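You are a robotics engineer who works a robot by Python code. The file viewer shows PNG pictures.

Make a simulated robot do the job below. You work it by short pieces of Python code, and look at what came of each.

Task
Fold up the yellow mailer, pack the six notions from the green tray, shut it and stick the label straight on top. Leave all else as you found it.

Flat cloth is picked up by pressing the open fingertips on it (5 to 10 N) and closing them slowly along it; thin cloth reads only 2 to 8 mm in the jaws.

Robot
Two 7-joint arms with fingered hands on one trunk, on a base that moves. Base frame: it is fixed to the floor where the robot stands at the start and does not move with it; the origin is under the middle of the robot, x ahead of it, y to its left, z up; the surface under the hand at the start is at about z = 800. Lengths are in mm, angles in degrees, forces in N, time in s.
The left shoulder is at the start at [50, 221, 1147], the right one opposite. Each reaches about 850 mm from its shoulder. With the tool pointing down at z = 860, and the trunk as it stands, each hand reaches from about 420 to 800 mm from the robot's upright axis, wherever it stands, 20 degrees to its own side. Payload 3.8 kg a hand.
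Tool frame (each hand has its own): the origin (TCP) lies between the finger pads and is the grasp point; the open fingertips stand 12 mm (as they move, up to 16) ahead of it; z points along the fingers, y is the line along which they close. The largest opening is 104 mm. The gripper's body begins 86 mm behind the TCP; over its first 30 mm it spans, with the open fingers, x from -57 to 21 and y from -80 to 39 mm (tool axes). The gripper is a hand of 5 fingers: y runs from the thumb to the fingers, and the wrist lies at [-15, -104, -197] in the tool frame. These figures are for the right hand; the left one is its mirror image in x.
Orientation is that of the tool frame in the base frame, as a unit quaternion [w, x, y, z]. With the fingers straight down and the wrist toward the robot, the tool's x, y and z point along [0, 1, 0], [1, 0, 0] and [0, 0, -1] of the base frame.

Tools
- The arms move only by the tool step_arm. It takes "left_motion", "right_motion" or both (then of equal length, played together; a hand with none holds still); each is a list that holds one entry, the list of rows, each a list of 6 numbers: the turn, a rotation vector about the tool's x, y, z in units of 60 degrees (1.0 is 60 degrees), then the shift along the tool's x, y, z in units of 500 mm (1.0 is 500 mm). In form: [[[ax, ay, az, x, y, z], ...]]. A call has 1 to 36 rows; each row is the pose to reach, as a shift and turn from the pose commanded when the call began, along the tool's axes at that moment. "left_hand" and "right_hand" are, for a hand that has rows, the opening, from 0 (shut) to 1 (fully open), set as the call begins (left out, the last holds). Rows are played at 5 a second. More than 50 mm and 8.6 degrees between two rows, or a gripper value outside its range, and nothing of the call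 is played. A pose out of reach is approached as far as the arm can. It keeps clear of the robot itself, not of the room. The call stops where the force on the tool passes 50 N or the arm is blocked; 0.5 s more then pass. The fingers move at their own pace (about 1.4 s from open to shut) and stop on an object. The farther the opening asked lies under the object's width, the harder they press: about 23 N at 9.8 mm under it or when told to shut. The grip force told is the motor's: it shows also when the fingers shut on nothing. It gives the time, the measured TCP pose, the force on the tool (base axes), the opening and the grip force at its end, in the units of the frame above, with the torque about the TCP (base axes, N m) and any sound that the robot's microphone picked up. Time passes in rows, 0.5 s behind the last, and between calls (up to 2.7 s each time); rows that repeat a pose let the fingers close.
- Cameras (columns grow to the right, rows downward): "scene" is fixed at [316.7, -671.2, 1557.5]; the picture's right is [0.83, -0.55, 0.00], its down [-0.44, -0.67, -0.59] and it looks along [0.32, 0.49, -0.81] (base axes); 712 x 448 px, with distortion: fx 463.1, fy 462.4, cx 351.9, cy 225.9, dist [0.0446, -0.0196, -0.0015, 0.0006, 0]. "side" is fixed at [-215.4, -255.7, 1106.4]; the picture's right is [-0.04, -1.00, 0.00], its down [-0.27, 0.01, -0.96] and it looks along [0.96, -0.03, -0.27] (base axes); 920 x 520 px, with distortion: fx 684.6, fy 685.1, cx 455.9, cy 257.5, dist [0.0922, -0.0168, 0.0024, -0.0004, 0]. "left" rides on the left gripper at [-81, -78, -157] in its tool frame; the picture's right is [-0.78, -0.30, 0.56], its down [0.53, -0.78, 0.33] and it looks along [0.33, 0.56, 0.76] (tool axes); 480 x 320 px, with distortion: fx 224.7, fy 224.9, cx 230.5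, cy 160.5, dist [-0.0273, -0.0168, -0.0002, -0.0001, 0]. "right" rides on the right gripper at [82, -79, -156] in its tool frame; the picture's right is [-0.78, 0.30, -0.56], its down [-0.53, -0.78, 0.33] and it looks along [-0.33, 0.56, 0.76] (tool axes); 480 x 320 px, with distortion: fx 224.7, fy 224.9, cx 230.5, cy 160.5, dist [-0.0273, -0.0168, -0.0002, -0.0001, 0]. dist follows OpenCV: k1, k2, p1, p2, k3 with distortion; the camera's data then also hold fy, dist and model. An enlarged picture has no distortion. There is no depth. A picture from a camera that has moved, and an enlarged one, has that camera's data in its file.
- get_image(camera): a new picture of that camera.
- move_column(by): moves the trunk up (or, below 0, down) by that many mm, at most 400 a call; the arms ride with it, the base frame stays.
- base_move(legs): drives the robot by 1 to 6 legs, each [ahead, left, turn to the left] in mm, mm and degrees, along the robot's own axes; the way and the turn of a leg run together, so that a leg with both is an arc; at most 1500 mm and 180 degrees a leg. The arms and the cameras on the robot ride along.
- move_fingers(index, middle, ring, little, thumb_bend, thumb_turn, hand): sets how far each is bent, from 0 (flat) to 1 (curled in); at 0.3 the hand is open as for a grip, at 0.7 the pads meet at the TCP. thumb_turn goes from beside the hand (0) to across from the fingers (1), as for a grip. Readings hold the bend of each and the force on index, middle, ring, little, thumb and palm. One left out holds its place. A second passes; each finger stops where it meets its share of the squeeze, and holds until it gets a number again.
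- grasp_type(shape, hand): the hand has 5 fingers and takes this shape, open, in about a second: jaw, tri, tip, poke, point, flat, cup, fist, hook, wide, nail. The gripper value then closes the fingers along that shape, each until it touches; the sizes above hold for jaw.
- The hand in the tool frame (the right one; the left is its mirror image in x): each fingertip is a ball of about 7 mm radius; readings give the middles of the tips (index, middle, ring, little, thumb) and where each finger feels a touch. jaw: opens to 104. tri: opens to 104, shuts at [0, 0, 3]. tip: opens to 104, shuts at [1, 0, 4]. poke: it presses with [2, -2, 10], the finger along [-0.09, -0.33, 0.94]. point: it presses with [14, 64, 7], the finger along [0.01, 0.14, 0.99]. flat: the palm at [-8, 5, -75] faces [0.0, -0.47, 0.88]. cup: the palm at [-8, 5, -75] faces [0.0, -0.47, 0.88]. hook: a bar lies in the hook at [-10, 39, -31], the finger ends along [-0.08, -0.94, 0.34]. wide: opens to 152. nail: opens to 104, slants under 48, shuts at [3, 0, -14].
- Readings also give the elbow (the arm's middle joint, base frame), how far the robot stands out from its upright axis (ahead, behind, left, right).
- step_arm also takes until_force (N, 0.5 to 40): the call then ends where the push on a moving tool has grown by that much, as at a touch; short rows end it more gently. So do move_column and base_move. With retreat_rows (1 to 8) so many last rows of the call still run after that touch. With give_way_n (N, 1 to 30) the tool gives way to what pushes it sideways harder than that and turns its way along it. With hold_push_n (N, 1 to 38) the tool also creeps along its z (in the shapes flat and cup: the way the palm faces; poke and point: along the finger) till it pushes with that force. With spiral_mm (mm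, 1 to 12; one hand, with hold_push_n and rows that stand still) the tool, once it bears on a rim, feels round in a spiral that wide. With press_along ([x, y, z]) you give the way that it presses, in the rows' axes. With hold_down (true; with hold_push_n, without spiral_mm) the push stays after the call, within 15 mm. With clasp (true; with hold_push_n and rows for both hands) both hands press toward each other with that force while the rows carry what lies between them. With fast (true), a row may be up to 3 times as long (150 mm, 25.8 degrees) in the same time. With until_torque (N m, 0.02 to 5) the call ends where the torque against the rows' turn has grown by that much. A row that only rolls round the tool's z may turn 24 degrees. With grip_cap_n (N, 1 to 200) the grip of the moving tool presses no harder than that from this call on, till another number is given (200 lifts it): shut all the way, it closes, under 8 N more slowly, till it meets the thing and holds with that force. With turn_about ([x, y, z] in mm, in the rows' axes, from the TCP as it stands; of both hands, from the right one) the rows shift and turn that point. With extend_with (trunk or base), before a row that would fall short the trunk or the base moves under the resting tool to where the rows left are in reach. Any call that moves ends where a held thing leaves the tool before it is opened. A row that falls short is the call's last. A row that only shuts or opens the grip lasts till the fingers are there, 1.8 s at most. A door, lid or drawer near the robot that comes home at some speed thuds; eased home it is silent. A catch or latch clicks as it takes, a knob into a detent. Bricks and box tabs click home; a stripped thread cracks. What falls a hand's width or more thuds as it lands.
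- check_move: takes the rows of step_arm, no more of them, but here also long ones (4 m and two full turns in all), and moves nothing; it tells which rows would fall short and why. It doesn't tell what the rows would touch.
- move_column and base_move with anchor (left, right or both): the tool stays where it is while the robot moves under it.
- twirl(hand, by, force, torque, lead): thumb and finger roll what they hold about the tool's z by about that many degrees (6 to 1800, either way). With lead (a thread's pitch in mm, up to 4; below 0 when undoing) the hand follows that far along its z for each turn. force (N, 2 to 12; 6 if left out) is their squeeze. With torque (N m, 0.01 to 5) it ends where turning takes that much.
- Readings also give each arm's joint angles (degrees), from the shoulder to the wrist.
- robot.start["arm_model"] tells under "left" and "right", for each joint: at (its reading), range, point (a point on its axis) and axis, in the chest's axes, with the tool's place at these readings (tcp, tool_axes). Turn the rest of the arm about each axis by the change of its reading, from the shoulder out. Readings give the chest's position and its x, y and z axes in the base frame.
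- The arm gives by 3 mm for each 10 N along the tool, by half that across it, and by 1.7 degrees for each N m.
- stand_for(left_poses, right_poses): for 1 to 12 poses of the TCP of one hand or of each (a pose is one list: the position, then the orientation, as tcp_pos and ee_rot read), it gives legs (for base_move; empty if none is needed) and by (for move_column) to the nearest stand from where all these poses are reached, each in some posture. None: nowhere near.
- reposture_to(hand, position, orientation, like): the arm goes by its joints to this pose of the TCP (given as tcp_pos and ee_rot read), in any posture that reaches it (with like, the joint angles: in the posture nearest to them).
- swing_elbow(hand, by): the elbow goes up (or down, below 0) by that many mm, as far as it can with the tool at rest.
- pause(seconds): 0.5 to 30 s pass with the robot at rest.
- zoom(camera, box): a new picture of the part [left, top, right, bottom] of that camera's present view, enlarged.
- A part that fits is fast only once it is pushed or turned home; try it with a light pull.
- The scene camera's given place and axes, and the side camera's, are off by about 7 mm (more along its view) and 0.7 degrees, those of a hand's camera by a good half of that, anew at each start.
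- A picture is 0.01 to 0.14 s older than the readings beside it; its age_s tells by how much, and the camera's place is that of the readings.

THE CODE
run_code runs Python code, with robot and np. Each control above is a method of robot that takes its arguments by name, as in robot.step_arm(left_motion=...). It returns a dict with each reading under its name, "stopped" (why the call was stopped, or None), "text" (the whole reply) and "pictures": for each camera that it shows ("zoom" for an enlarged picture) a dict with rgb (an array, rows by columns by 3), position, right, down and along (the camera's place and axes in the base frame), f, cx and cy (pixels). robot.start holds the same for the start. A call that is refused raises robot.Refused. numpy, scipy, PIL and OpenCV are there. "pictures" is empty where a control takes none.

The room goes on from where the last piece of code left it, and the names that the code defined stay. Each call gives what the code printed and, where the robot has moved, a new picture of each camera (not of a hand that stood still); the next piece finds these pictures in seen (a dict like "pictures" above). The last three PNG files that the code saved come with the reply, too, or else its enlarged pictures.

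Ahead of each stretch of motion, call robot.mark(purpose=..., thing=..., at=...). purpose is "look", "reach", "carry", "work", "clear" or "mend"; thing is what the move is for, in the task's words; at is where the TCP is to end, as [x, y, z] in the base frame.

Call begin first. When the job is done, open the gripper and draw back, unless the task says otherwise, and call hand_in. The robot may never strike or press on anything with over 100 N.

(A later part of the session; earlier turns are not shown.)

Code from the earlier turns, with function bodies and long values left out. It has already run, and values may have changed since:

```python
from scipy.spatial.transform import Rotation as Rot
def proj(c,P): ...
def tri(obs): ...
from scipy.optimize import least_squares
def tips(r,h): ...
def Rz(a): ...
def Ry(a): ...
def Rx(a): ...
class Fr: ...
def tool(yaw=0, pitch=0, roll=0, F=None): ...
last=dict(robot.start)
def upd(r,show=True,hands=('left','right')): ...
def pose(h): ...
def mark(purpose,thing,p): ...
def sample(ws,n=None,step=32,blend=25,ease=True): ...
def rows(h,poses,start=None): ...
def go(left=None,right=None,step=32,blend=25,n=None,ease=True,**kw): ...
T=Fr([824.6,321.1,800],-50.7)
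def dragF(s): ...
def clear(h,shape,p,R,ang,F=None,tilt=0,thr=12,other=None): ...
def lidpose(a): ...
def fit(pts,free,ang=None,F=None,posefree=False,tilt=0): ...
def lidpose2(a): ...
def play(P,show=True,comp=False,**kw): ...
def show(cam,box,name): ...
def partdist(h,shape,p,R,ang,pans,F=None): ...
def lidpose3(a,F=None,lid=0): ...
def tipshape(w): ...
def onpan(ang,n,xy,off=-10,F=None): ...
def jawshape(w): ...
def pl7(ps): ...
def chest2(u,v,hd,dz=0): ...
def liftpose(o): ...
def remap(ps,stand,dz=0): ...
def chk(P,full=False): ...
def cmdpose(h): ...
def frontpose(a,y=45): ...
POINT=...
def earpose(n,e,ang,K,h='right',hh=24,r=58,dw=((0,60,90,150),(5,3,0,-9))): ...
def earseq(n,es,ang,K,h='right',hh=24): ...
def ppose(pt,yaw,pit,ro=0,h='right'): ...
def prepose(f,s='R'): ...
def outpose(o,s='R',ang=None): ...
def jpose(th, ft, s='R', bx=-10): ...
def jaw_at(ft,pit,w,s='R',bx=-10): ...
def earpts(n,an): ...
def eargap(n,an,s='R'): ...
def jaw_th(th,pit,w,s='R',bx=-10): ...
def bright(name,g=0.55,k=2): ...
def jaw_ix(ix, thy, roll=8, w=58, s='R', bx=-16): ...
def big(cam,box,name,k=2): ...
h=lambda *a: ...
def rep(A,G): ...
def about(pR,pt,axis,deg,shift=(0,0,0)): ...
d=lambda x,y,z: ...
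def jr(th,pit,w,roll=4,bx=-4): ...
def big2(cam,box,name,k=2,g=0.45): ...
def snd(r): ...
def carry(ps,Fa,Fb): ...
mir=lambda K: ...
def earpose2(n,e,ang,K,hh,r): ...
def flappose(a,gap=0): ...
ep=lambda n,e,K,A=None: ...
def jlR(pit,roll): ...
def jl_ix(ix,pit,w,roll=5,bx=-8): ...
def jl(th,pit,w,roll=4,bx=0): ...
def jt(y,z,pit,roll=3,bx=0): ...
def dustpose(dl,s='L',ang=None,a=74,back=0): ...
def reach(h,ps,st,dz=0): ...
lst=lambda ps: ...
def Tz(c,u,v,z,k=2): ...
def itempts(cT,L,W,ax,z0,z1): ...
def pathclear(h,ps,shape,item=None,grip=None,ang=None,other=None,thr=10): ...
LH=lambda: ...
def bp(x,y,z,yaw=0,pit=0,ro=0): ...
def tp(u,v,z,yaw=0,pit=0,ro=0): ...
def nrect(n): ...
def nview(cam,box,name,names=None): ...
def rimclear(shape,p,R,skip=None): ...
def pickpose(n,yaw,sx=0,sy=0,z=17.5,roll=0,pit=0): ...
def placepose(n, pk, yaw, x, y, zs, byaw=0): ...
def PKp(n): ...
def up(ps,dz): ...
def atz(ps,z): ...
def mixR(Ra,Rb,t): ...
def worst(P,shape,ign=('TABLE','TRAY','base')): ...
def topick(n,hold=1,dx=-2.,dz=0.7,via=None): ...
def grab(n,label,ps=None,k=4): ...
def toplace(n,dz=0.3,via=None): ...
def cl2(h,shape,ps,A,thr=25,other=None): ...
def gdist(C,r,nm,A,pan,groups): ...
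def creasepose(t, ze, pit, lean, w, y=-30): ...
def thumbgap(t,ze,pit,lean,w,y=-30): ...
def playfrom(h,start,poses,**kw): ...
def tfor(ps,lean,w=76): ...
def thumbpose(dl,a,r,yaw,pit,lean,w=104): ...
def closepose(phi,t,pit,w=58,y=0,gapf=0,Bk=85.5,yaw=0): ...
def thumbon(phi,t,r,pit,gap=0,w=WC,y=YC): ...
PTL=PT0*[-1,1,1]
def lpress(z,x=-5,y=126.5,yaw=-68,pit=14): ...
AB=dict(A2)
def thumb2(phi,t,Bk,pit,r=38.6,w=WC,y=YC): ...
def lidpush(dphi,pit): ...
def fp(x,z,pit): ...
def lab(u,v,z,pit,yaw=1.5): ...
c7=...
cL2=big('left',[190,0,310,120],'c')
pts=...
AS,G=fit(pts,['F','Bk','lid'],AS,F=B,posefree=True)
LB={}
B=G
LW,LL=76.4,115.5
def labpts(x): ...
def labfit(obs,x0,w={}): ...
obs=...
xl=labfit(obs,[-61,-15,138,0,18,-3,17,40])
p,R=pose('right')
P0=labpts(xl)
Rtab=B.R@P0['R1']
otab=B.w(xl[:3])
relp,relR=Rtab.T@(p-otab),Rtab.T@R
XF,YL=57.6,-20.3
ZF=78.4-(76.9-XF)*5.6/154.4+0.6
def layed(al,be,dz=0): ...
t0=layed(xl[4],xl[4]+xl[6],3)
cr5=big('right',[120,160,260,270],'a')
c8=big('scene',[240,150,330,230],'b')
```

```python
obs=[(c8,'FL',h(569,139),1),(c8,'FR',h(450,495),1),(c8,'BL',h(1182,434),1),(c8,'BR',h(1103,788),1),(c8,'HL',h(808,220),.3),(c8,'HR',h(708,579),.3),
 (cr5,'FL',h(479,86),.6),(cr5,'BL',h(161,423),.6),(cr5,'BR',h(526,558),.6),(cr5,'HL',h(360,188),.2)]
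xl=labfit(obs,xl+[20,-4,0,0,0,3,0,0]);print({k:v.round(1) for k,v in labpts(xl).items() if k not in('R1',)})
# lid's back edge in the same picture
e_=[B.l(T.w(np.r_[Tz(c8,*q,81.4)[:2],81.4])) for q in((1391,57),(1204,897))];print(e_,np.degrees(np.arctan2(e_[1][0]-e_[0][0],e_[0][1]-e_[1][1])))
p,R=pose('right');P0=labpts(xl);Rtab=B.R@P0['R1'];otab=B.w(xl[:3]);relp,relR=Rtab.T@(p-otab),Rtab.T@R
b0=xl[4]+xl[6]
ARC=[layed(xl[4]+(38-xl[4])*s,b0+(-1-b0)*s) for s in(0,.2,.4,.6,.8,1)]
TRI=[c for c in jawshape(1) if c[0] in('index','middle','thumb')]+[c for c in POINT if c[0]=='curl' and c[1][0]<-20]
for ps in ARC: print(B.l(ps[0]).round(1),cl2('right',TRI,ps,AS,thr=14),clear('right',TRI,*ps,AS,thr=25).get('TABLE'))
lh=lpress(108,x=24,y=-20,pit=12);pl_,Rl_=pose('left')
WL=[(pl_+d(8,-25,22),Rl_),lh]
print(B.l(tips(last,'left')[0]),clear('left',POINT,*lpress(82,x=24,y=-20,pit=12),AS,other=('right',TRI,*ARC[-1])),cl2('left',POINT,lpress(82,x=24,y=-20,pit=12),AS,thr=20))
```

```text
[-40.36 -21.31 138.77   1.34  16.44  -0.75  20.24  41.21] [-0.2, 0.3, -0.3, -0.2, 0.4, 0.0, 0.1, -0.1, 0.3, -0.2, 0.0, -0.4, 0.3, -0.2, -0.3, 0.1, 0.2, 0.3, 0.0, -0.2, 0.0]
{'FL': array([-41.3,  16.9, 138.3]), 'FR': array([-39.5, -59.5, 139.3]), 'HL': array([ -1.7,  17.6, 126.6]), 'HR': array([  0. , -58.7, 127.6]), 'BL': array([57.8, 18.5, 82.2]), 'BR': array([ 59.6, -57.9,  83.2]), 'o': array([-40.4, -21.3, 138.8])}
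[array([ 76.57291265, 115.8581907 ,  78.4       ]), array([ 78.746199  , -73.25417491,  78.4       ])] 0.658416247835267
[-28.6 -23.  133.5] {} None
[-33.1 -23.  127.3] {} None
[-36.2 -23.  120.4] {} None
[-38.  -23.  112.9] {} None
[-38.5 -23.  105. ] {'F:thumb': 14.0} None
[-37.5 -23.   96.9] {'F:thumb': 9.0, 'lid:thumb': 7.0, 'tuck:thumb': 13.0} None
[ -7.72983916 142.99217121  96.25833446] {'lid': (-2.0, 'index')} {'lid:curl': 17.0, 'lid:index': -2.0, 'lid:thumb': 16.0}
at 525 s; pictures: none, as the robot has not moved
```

```python
def layed(al,be,dz=0,yw=0.35):
    Z=Rz(yw);f=np.array([XF,YL,ZF+dz]);hn=f-Z@Ry(be)@[LL-xl[7],0,0];R1=Z@Ry(al)
    o=hn-R1@[xl[7],0,0];Rw=B.R@R1;return (B.w(o)+Rw@relp,Rw@relR)
ARC=[layed(xl[4]+(38-xl[4])*s,b0+(-1-b0)*s) for s in(0,.2,.4,.6,.8,1)]
pre_=layed(xl[4],b0,3.5)
SR_=[pre_,layed(xl[4],b0,1.5)]+sample(ARC,n=10,blend=6)
SL_=[(pl_,Rl_)]*2+sample([(pl_,Rl_)]+WL,n=10,blend=25)
for a,b in list(zip(SL_,SR_))[5:]: print(B.l(a[0]+a[1]@PTL).round(0),B.l(b[0]).round(0))
mark('carry','label',ARC[-1][0])
r=play({'left':SL_,'right':SR_})
print(last.get('right_touch'),B.l(pose('right')[0]),B.l(tips(last,'left')[0]))
c8=big('scene',[240,150,330,230],'b')
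cL2=big('left',[150,60,370,240],'c')
```

```text
[  6.  87. 116.] [-36. -24. 121.]
[ 10.  66. 115.] [-37. -24. 117.]
[ 13.  44. 113.] [-38. -24. 112.]
[ 17.  23. 111.] [-38. -24. 107.]
[ 20.   1. 110.] [-38. -24. 102.]
[ 23. -15. 108.] [-38. -24.  98.]
[ 24. -20. 108.] [-37. -24.  97.]
t 527.7 stopped: None {}
  left T [ 172.2 -467.    98. ] F [-0.8  1.1  0.2] w 96.3 ff [0.1, 0.0, 0.0, 0.0, 0.0, 0.0] q [50, 64, -50, 105, 96, -48, -35] elb [-177. -173.  274.]
  right T [ 131.8 -540.3  101.1] F [ 0.7 -0.9  0.6] w 0.0 ff [4.7, 3.5, 0.1, 0.0, 8.4, 0.0] q [56, 13, -98, 104, -46, -89, 99] elb [ -76. -908.  176.]
[[8.3, -2.8, 2.6], [-9.2, 0.5, 3.9], None, None, [0.0, -1.8, 3.0]] [-37.01869086 -22.71346809  98.1       ] [ 23.81216742 -18.12960414 108.28139003]
at 528 s; pictures: scene, right, left, side, b.png, c.png
```

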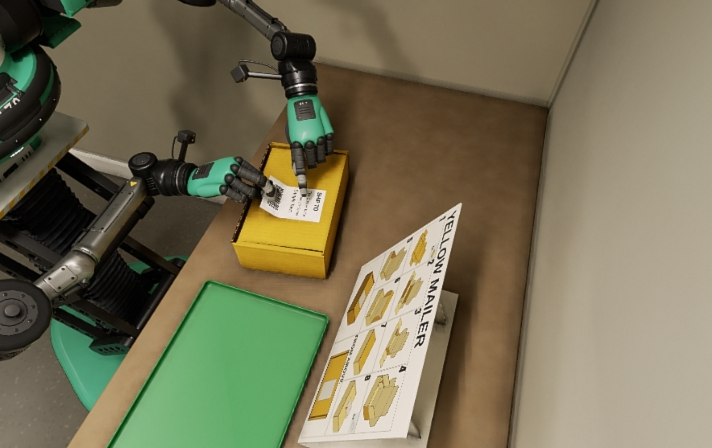

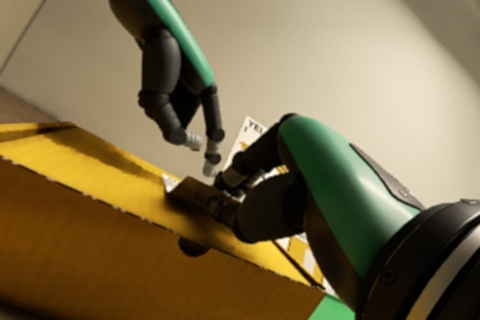

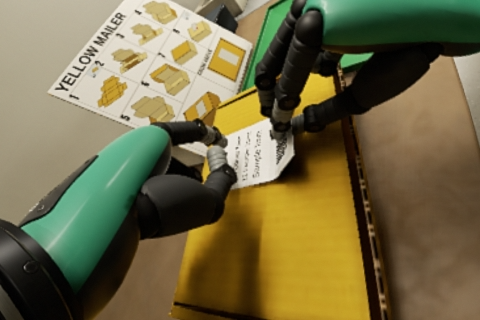

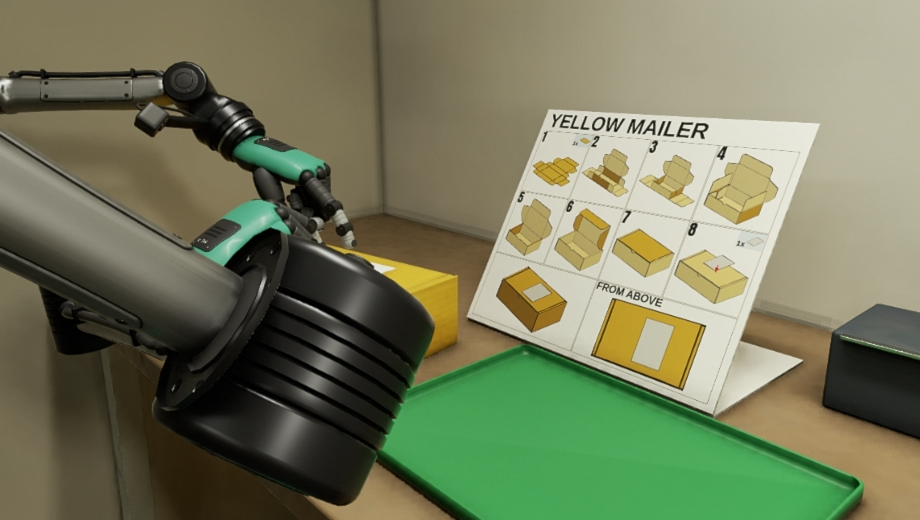

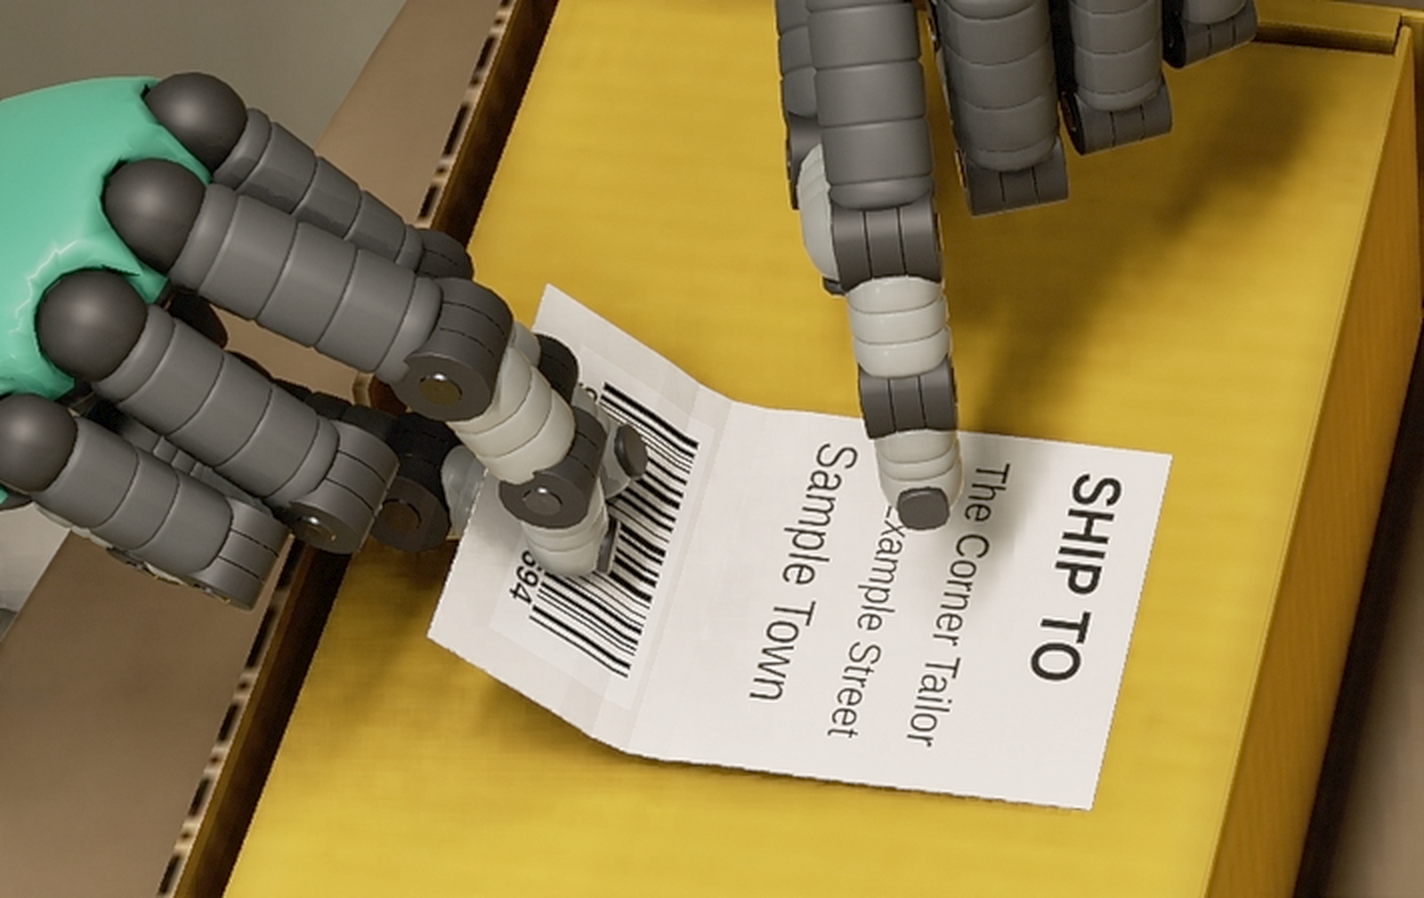

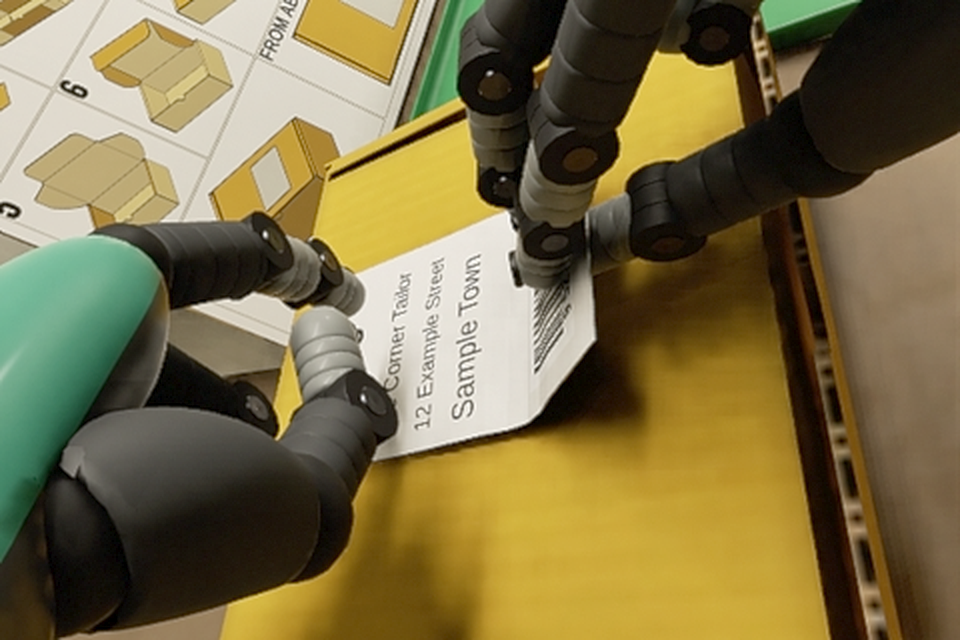

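```python
def onb(c,q,z): return B.l(T.w(np.r_[Tz(c,*q,z+3)[:2],z+3]))
BLp,BRp,HLp,HRp=onb(c8,(1172,455),78.3),onb(c8,(1090,810),78.3),onb(c8,(735,403),77.5),onb(c8,(632,753),77.5)
print(np.round([BLp,BRp,HLp,HRp],1))
print('far edge',np.degrees(np.arctan2(BRp[0]-BLp[0],BLp[1]-BRp[1])).round(2),'sides',[np.degrees(np.arctan2(a[1]-b[1],a[0]-b[0])).round(2) for a,b in((BLp,HLp),(BRp,HRp))])
e_=[onb(c8,q,72.8) for q in((558,0),(222,897))];print('lid front edge',np.round(e_,1),np.degrees(np.arctan2(e_[1][0]-e_[0][0],e_[0][1]-e_[1][1])))
```

```text
[[ 55.8  16.9  78.3]
 [ 57.4 -59.2  78.3]
 [-20.6  17.   77.5]
 [-18.9 -59.2  77.5]]
far edge 1.17 sides [np.float64(-0.09), np.float64(0.01)]
lid front edge [[-78.1 111.2  72.8]
 [-77.9 -94.6  72.8]] 0.04659163844094251
at 528 s; pictures: none, as the robot has not moved
```

```python
S=[lpress(z,x=24,y=-20,pit=12) for z in(103,98,93,88,84.5,81,78,75,72)]
mark('work','label (press it on)',S[5][0])
r=play({'left':S},until_force=7)
print(B.l(tips(last,'left')[0]),last.get('left_touch'),last['right_ft_force'],snd(r))
c8=big('scene',[240,150,330,230],'b')
```

```text
t 530.1 stopped: stopped in row 9 (left hand): the force on the tool changed by as much as was asked; the commanded pose now lies on the row's line, as far along as the tool got {}
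  left T [ 172.7 -469.5   69.8] F [-1.5  0.4  3.2] w 0.0 ff [3.2, 0.0, 0.1, 0.0, 0.1, 0.1] q [48, 63, -52, 103, 98, -44, -39] elb [-175. -178.  266.]
[ 23.53586884 -21.60050012  79.99606132] [[-14.6, 61.9, 3.9], None, None, None, None] [0.3, -0.6, -1.6] []
at 530 s; pictures: scene, left, side, b.png
```

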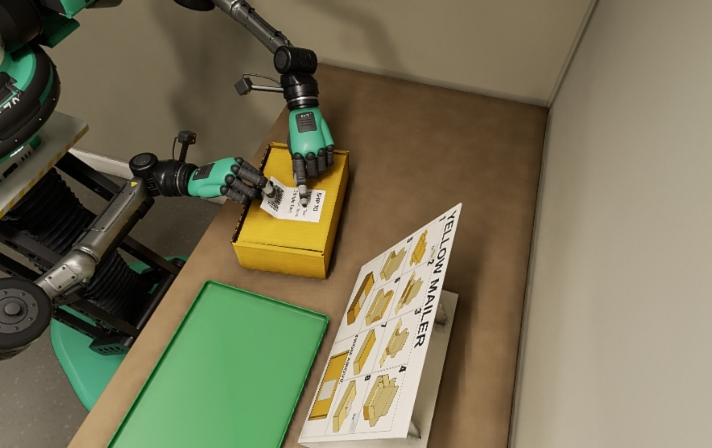

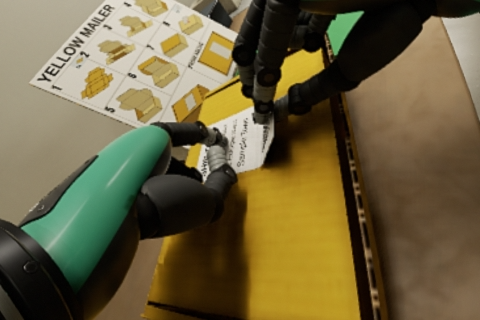

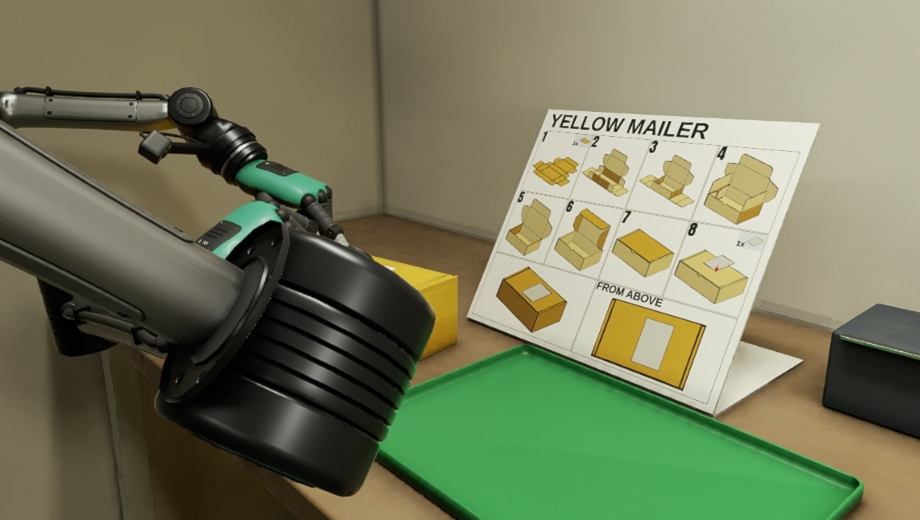

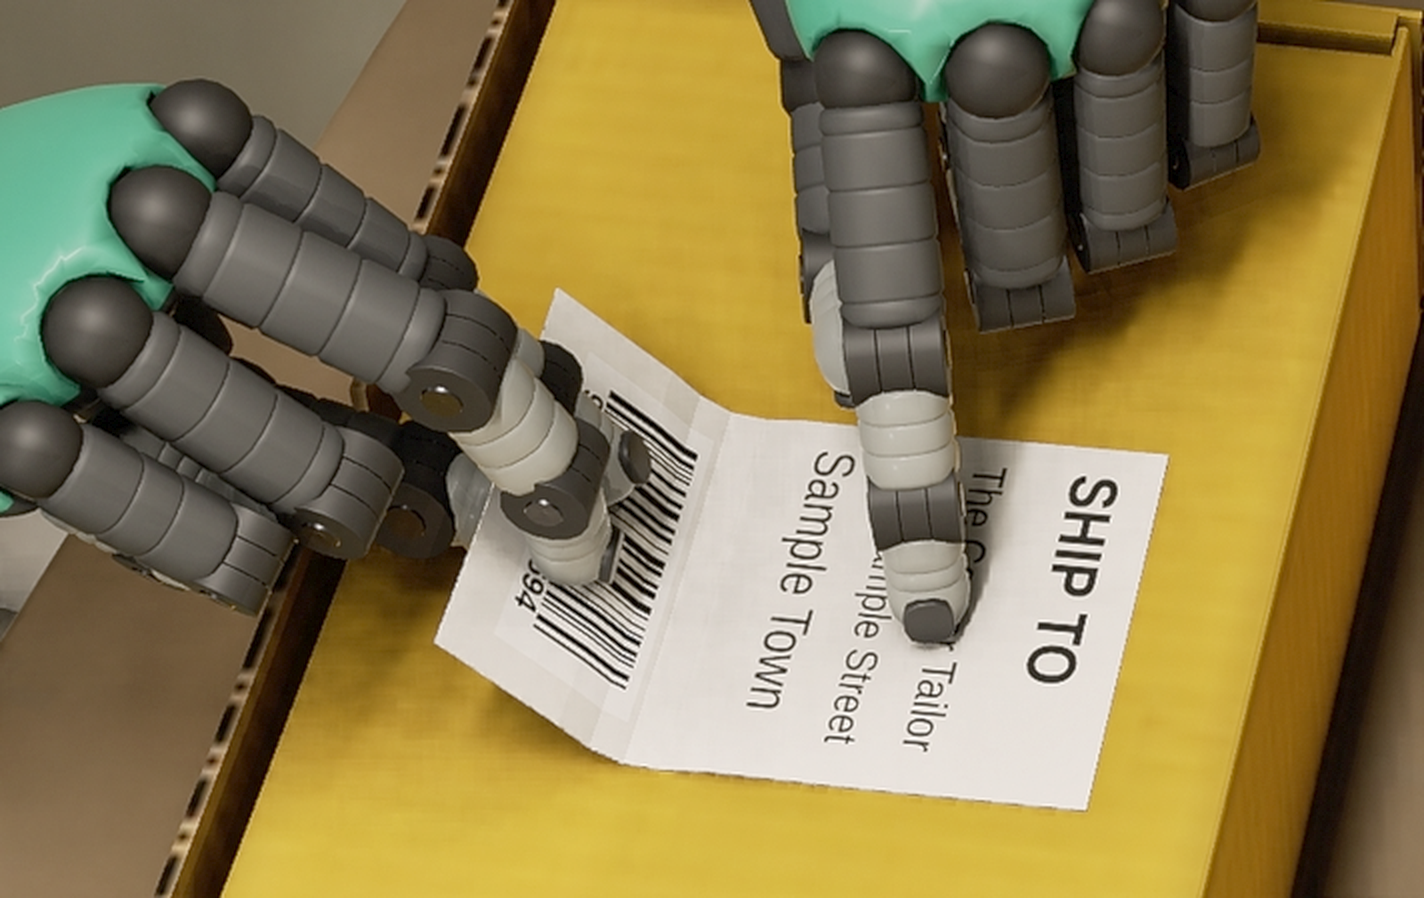

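```python
p,R=pose('right');pl_,Rl_=pose('left')
away=(B.w([-128,-105,165]),tool(0,48,0,F=B))
SR_=[(p+d(0,0,1),R),(p+d(-1,0,3),R)]+sample([(p+d(-1,0,3),R),(p+d(-38,0,10),R),(p+d(-62,-15,32),R),away],step=22,blend=15)
SL_=[(pl_+d(0,0,-4.5)*min(1,(i+1)/2),Rl_) for i in range(len(SR_))]
for ps in SR_: print(B.l(ps[0]).round(0),cl2('right',[c for c in jawshape(14) if c[0] in('index','middle','thumb')],ps,AS,thr=8),end=';')
mark('clear','label',away[0])
r=upd(robot.step_arm(left_motion=[rows('left',SL_)],right_motion=[rows('right',SR_)],right_hand=14/104))
print(last.get('left_touch'),snd(r))
c8=big('scene',[240,150,330,230],'b')
cL2=big('left',[150,60,370,240],'c')
```

```text
[-37. -23.  98.] {'F:thumb': 7.0, 'lid:thumb': 3.0};[-38. -23. 100.] {'lid:thumb': 5.0};[-44. -23. 101.] {'lid:thumb': 6.0};[-61. -23. 104.] {};[-80. -26. 112.] {};[-94. -35. 125.] {};[-104.  -50.  135.] {};[-112.  -68.  145.] {};[-120.  -86.  155.] {};[-126. -100.  162.] {};[-128. -105.  165.] {};t 533.5 stopped: None {}
  left T [ 170.5 -473.7   70.9] F [-2.2 -2.4 10.3] w 0.0 ff [10.1, 0.0, 0.0, 0.0, 0.0, 0.1] q [48, 63, -52, 103, 98, -44, -40] elb [-177. -179.  264.]
  right T [  55.1 -635.3  168.6] F [-0.2  0.4  0.5] w 17.6 ff [0.0, 0.0, 0.0, 0.0, 1.0, 0.0] q [60, 33, -98, 139, -37, -97, 85] elb [  -91. -1006.   211.]
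[[-14.0, 61.5, 4.7], None, None, None, None] []
at 534 s; pictures: scene, right, left, side, b.png, c.png
```

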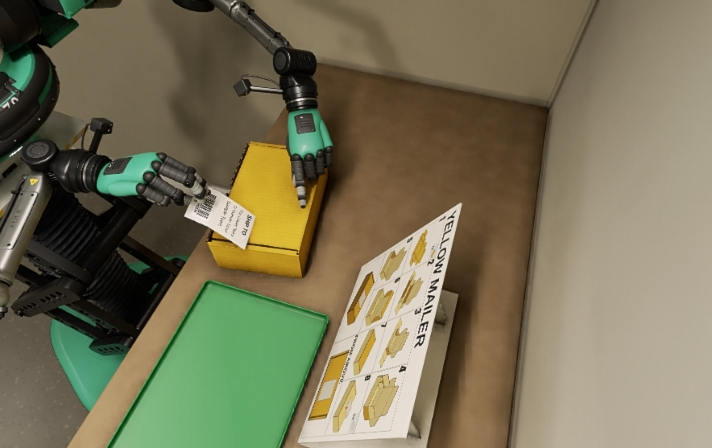

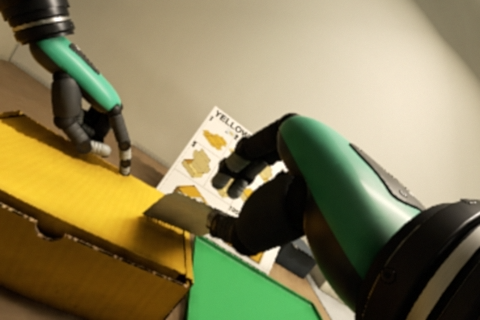

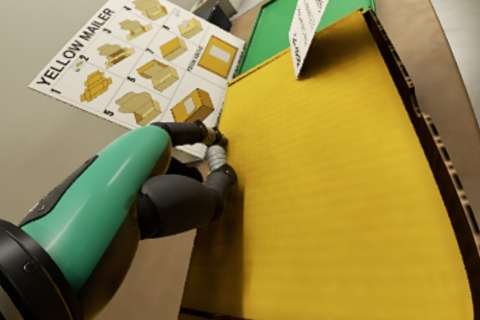

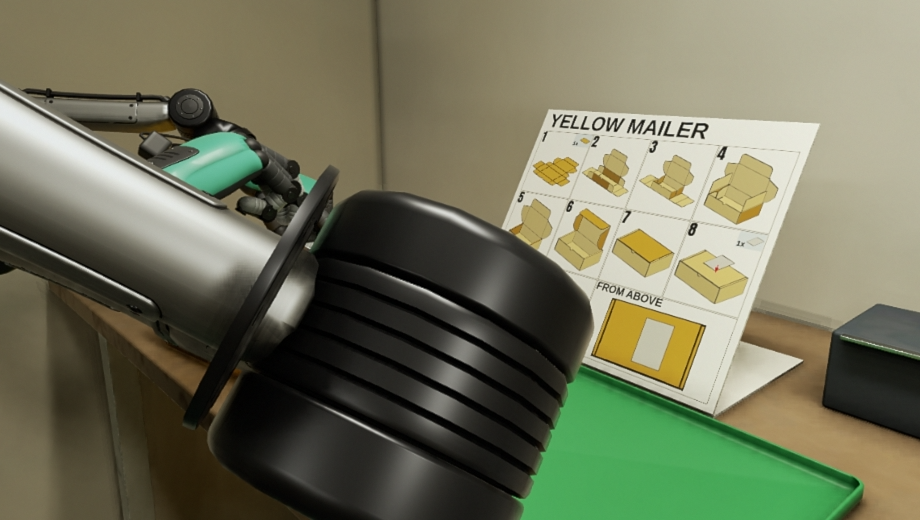

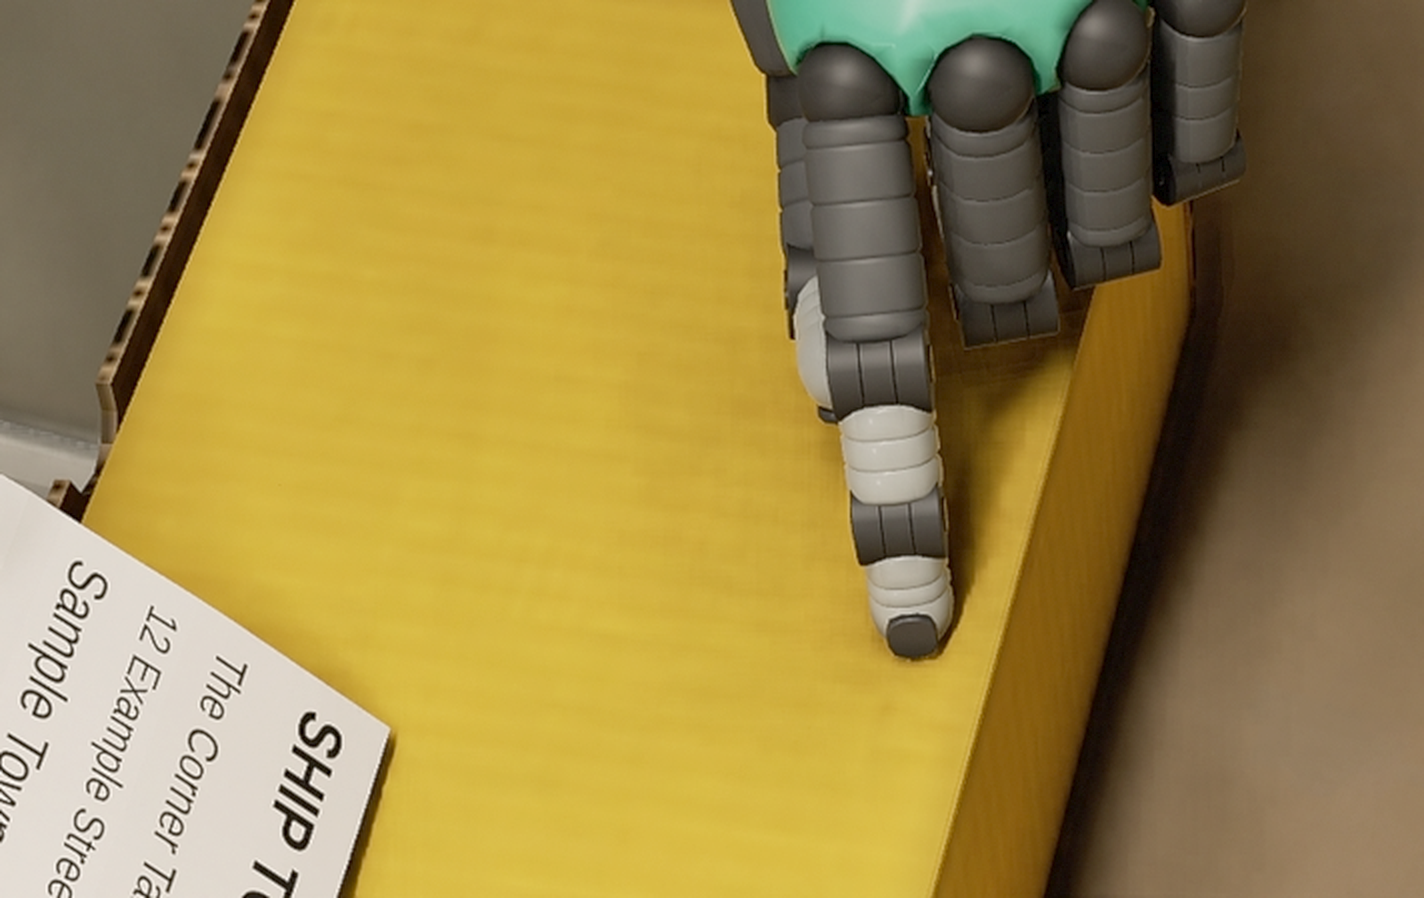

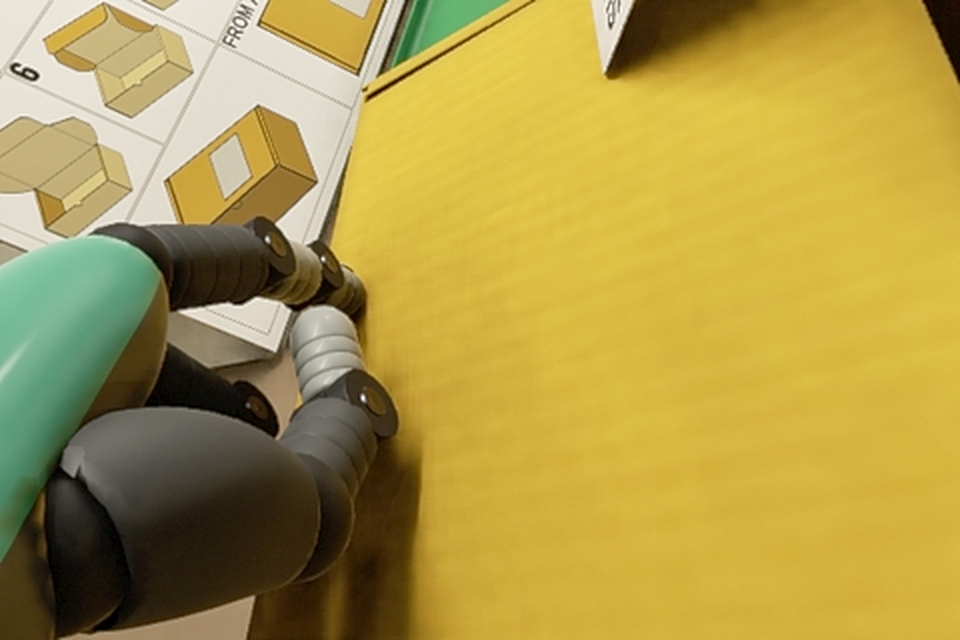

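```python
print(r['text'][:1500])
cr5=big('right',[120,150,280,270],'a')
c7=big('scene',[160,140,340,290],'b')
c8=big('scene',[170,170,270,260],'c')
```

```text
clock: 533.5
left_tcp_pos: [566.0, -110.9, 870.9]
left_ee_rot: [0.115, 0.977, -0.177, -0.022]
left_ft_force: [-3.3, 0.2, 10.3]
left_wrist_torque: [-0.52, 0.36, -0.2]
left_gripper_width: 0.0
left_grasp_force: 0.0
left_shape: point
left_bend: [0.28, 1.0, 1.0, 1.0, 0.98, 0.87]
left_finger forces: [10.1, 0.0, 0.0, 0.0, 0.0, 0.1]
left_fingertips: [[-14.5, 62.9, 0.7], [9.7, -7.0, -57.5], [25.3, -9.9, -61.8], [36.6, -9.6, -65.5], [-17.9, 29.8, -27.0]]
left_touch: [[-14.0, 61.5, 4.7], -, -, -, -]
left_joint angles: [48.0, 62.6, -52.4, 102.6, 98.2, -44.0, -39.5]
left_elbow: [574.0, 344.6, 1064.1]
right_tcp_pos: [367.9, -123.9, 968.6]
right_ee_rot: [0.372, 0.834, 0.372, 0.165]
right_ft_force: [0.2, 0.4, 0.5]
right_wrist_torque: [0.02, -0.01, -0.02]
right_gripper_width: 17.6
right_grasp_force: 0.0
right_shape: tri
right_bend: [0.65, 0.64, 0.95, 0.96, 0.62, 1.0]
right_finger forces: [0.0, 0.0, 0.0, 0.0, 1.0, 0.0]
right_fingertips: [[8.8, 13.0, 4.3], [-8.5, 13.6, 3.4], [-25.8, -6.2, -56.5], [-36.3, -8.0, -62.1], [0.2, -16.7, 3.3]]
right_touch: [-, -, -, -, [1.2, -11.0, 0.4]]
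right_joint angles: [59.7, 32.9, -97.5, 138.9, -36.8, -97.4, 84.8]
right_elbow: [-11.6, -245.7, 1010.9]
left joints allow a turn about the tool's z of: [150.0, -180.0]
right joints allow a turn about the tool's z of: [80.0, -30.0]
trunk travel left (down, up): [-246.0, 211.0]
robot x, y, heading: [106.6, 167.8, -51.0]
stands out: [563.0, 388.0, 545.0, 418.0]
chest position: [110.8, 169.8, 1173.0]
chest axes: [[0.6257,
at 534 s; pictures: a.png, b.png, c.png
```

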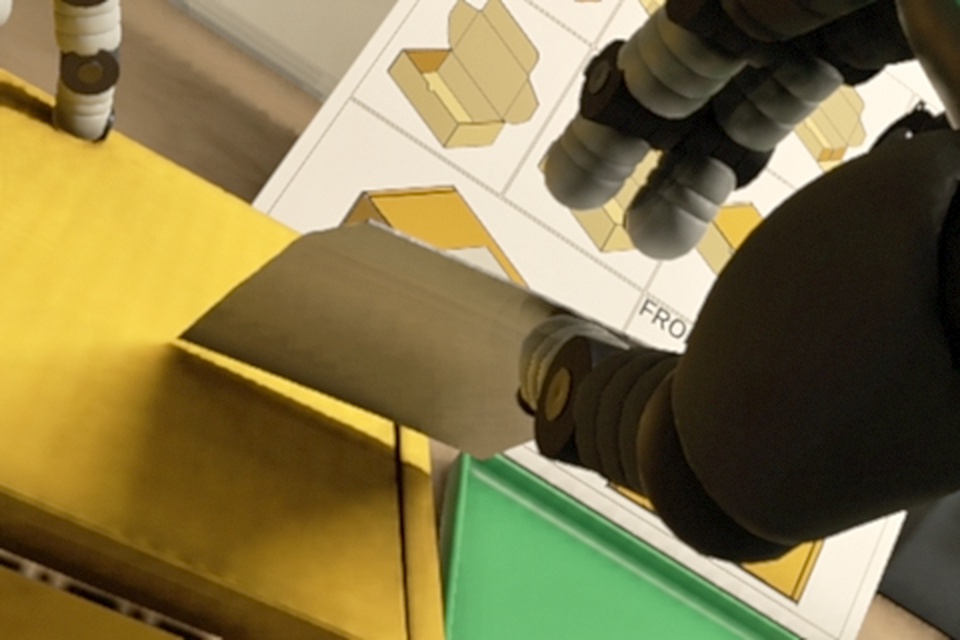

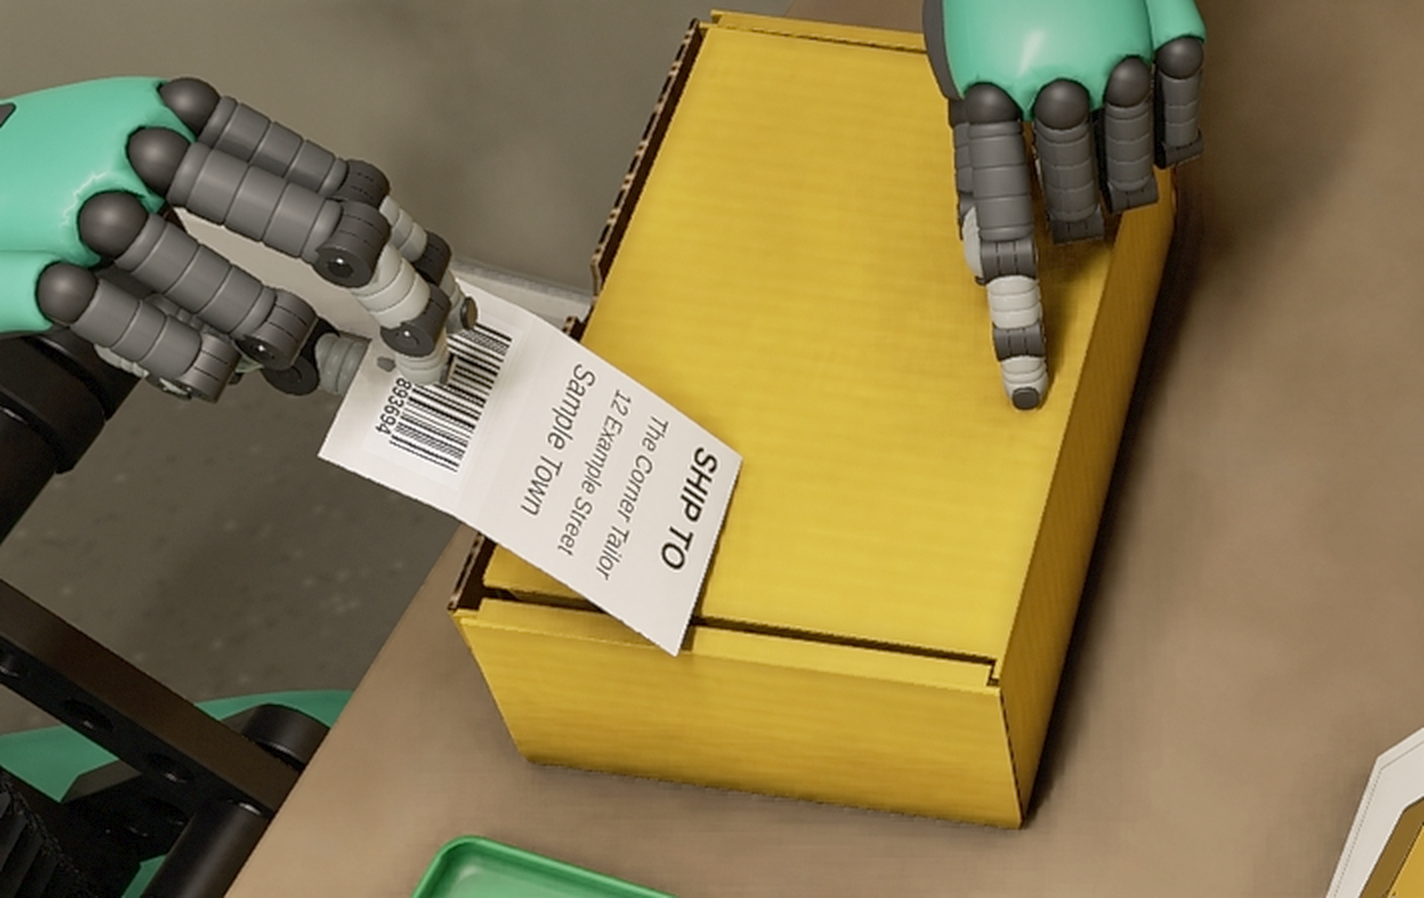

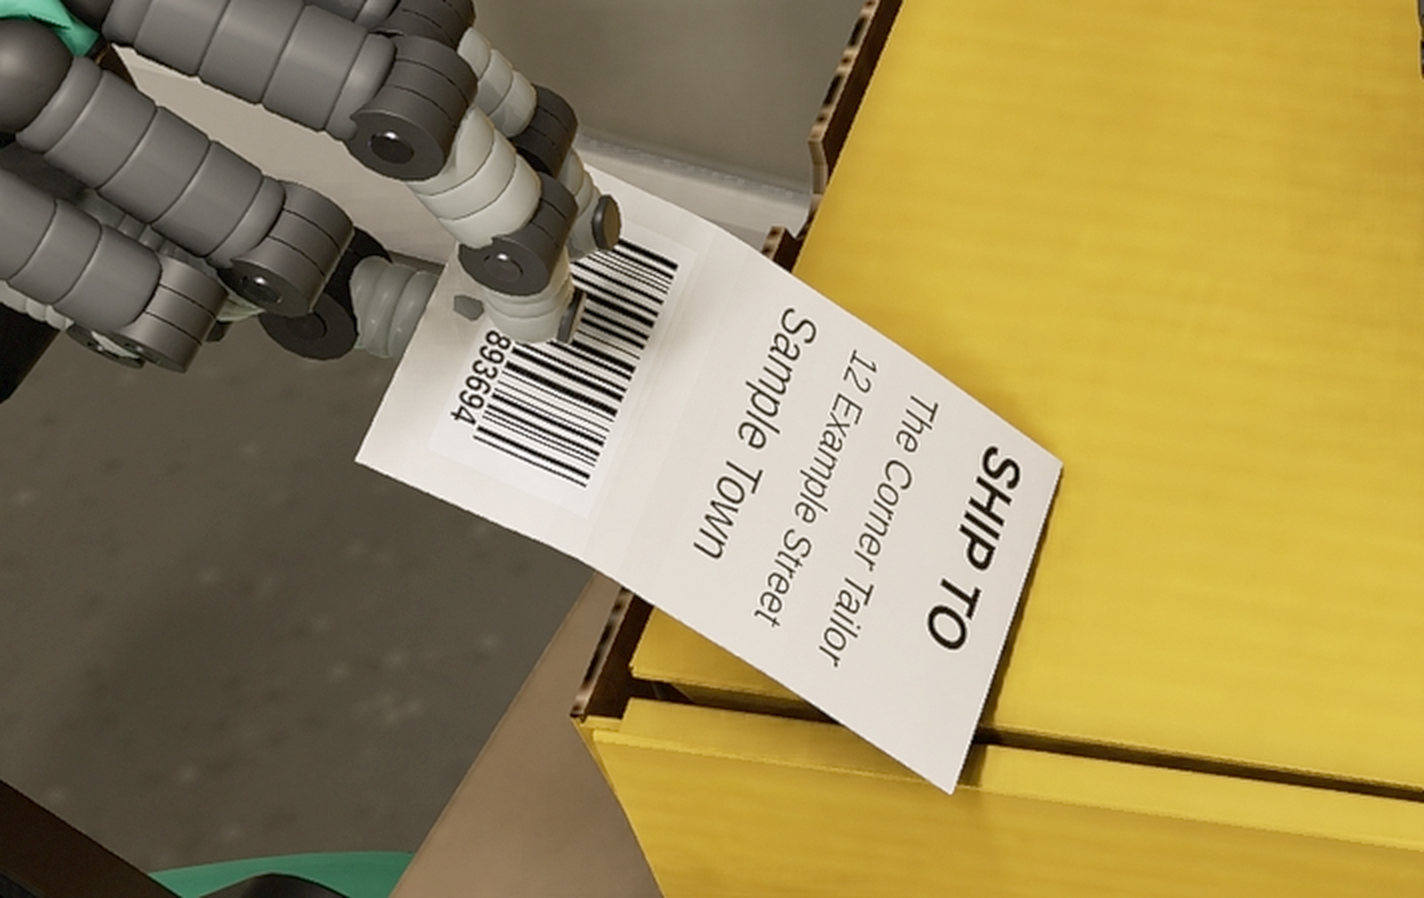

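```python
Bold=B
pts=[(c7,'OR',(-80,-129,-3),h(523,758)),(c7,'OR',(80,-129,-3),h(1022,828)),(c7,'OR',(80,-208,-3),h(1001,690)),(c7,'OR',(-80,-208,-3),h(457,622)),(c7,'F',(-158,-125.5,-1.5),h(450,608)),(c7,'F',(-158,125.5,-1.5),h(694,20)),
(c7,'OL',(-80,208,-3),h(713,11)),(c7,'lid',(313,118.5,-3),h(706,27)),(c7,'lid',(313,-118.5,-3),h(483,582)),(c7,'lid',(158.5,-118.5,-3),h(997,657))]
A3,G=fit(pts,['F','Bk','lid'],AS,F=Fr(B.o+d(-42,0,0),B.yaw),posefree=True)
print(Bold.l(G.o).round(1),[G.l(onpan(A3,'lid',(a,0),-3,F=G)).round(1) for a in(158.5,313)])
B=G
obs=[(c8,'FR',h(355,460),1),(c8,'BL',h(1064,464),1),(c8,'BR',h(952,794),1),(c8,'HL',h(735,237),.3),(c8,'HR',h(600,568),.3),
 (cr5,'FL',h(368,220),.6),(cr5,'BL',h(177,337),.6),(cr5,'BR',h(485,459),.4),(cr5,'HL',h(303,234),.2)]
xl=labfit(obs,[-105,-100,160,0,30,0,15,41]);P0=labpts(xl);print({k:v.round(1) for k,v in P0.items() if k not in('R1',)})
p,R=pose('right');print('thumb in tab',(P0['R1'].T@(B.l(tips(last,'right')[4])-xl[:3])).round(1),'touch',(P0['R1'].T@(B.l(p+R@[1.2,-11,.4])-xl[:3])).round(1))
print((R.T@B.R@P0['R1']).round(2),B.l(p),B.l(tips(last,'left')[0]))
```

```text
{'F': 86.1, 'Bk': 92.1, 'lid': 87.2, 'DR': 101.3, 'FL': 90, 'FR': 90, 'BL': 90, 'BR': 90, 'OL': 90, 'OR': 90, 'SL': 75, 'SR': 75, 'IL': 105, 'IR': 105, 'DL': 102.6, 'tuck': 89} res [0.5, 1.5, -0.4, 0.5, -1.3, 0.6, 1.5, 0.1, 0.3, 0.1, -0.3, -0.9, -0.5, -1.5, 0.7, -0.6, -0.4, 0.7, -0.3, -0.7] [ 121.6 -523.7    3. ] 9.4
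[-44.6  -4.8   0. ] [array([77.1, -0. , 78.4]), array([-77.3,  -0. ,  80.3])]
[-98.75 -96.81 157.52   1.87  28.84  -4.01  19.04  41.68] [-0.4, -0.2, 0.4, -0.1, 0.3, 0.1, 0.3, -0.5, 0.1, -0.4, 0.5, 0.3, -0.1, 0.4, 0.0, 0.3, 0.0, -0.2, 0.1]
{'FL': array([-100. ,  -58.7,  154.8]), 'FR': array([ -97.5, -134.9,  160.2]), 'HL': array([-63.5, -58.9, 134.8]), 'HR': array([ -61. , -135.1,  140.1]), 'BL': array([-13.8, -61.1,  80.2]), 'BR': array([ -11.4, -137.3,   85.5]), 'o': array([-98.7, -96.8, 157.5])}
thumb in tab [ 8.6 -1.8 -2.9] touch [ 7.1 -1.3  3.4]
[[ 0.01  1.    0.08]
 [ 0.23 -0.08  0.97]
 [ 0.97  0.01 -0.23]] [-83.85962694 -99.1266386  165.6       ] [ 64.62428237 -21.17519244  81.88270541]
at 534 s; pictures: none, as the robot has not moved
```

```python
import inspect
print(pose('right'), pose('left'))
print(last['text'])
```

```text
(array([ 367.9, -123.9,  968.6]), array([[ 0.66863255,  0.49796058,  0.55223706],
       [ 0.74359136, -0.44621424, -0.49796058],
       [-0.0015487 ,  0.74359136, -0.66863255]])) (array([ 566. , -110.9,  870.9]), array([[ 0.93634644, -0.34094563, -0.08373426],
       [-0.35107001, -0.9108534 , -0.21701597],
       [-0.00227899,  0.23259872, -0.97257012]]))
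clock: 533.5
left_tcp_pos: [566.0, -110.9, 870.9]
left_ee_rot: [0.115, 0.977, -0.177, -0.022]
left_ft_force: [-3.3, 0.2, 10.3]
left_wrist_torque: [-0.52, 0.36, -0.2]
left_gripper_width: 0.0
left_grasp_force: 0.0
left_shape: point
left_bend: [0.28, 1.0, 1.0, 1.0, 0.98, 0.87]
left_finger forces: [10.1, 0.0, 0.0, 0.0, 0.0, 0.1]
left_fingertips: [[-14.5, 62.9, 0.7], [9.7, -7.0, -57.5], [25.3, -9.9, -61.8], [36.6, -9.6, -65.5], [-17.9, 29.8, -27.0]]
left_touch: [[-14.0, 61.5, 4.7], -, -, -, -]
left_joint angles: [48.0, 62.6, -52.4, 102.6, 98.2, -44.0, -39.5]
left_elbow: [574.0, 344.6, 1064.1]
right_tcp_pos: [367.9, -123.9, 968.6]
right_ee_rot: [0.372, 0.834, 0.372, 0.165]
right_ft_force: [0.2, 0.4, 0.5]
right_wrist_torque: [0.02, -0.01, -0.02]
right_gripper_width: 17.6
right_grasp_force: 0.0
right_shape: tri
right_bend: [0.65, 0.64, 0.95, 0.96, 0.62, 1.0]
right_finger forces: [0.0, 0.0, 0.0, 0.0, 1.0, 0.0]
right_fingertips: [[8.8, 13.0, 4.3], [-8.5, 13.6, 3.4], [-25.8, -6.2, -56.5], [-36.3, -8.0, -62.1], [0.2, -16.7, 3.3]]
right_touch: [-, -, -, -, [1.2, -11.0, 0.4]]
right_joint angles: [59.7, 32.9, -97.5, 138.9, -36.8, -97.4, 84.8]
right_elbow: [-11.6, -245.7, 1010.9]
left joints allow a turn about the tool's z of: [150.0, -180.0]
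right joints allow a turn about the tool's z of: [80.0, -30.0]
trunk travel left (down, up): [-246.0, 211.0]
robot x, y, heading: [106.6, 167.8, -51.0]
stands out: [563.0, 388.0, 545.0, 418.0]
chest position: [110.8, 169.8, 1173.0]
chest axes: [[0.6257, -0.7714, -0.116], [0.7767, 0.6299, 0.0006], [0.0727, -0.0905, 0.9932]]
at 534 s; pictures: none, as the robot has not moved
```

```python
c1=big('scene',[160,130,340,290],'a');c2=big('right',[120,40,400,260],'b');c3=big('left',[0,0,480,320],'c')
print(B.l(pose('right')[0]),B.l(tips(last,'right')).round(1))
print(B.l(tips(last,'left')).round(1))
print(XF,YL,ZF,LL,LW,xl,PTL)
print({k:v.round(1) for k,v in labpts(xl).items()})
```

```text
[-83.85962694 -99.1266386  165.6       ] [[ -71.9  -90.5  172.4]
 [ -72.3 -107.8  173.5]
 [-130.3 -124.3  198.8]
 [-135.8 -134.7  201.2]
 [ -92.6  -98.8  151. ]]
[[ 64.6 -21.2  81.9]
 [ 58.5  63.7 122.2]
 [ 71.8  72.8 125.6]
 [ 82.1  77.3 129.3]
 [ 47.8  13.8 101.1]]
57.6 -20.3 78.3 115.5 76.4 [-98.74519596 -96.80544875 157.52243663   1.87155079  28.84130054
  -4.01187208  19.04383851  41.68051971] [-14.   63.   -0.5]
{'FL': array([-100. ,  -58.7,  154.8]), 'FR': array([ -97.5, -134.9,  160.2]), 'HL': array([-63.5, -58.9, 134.8]), 'HR': array([ -61. , -135.1,  140.1]), 'BL': array([-13.8, -61.1,  80.2]), 'BR': array([ -11.4, -137.3,   85.5]), 'R1': array([[ 0.9, -0. ,  0.5],
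       [-0. ,  1. ,  0.1],
       [-0.5, -0.1,  0.9]]), 'o': array([-98.7, -96.8, 157.5])}
at 534 s; pictures: a.png, b.png, c.png
```

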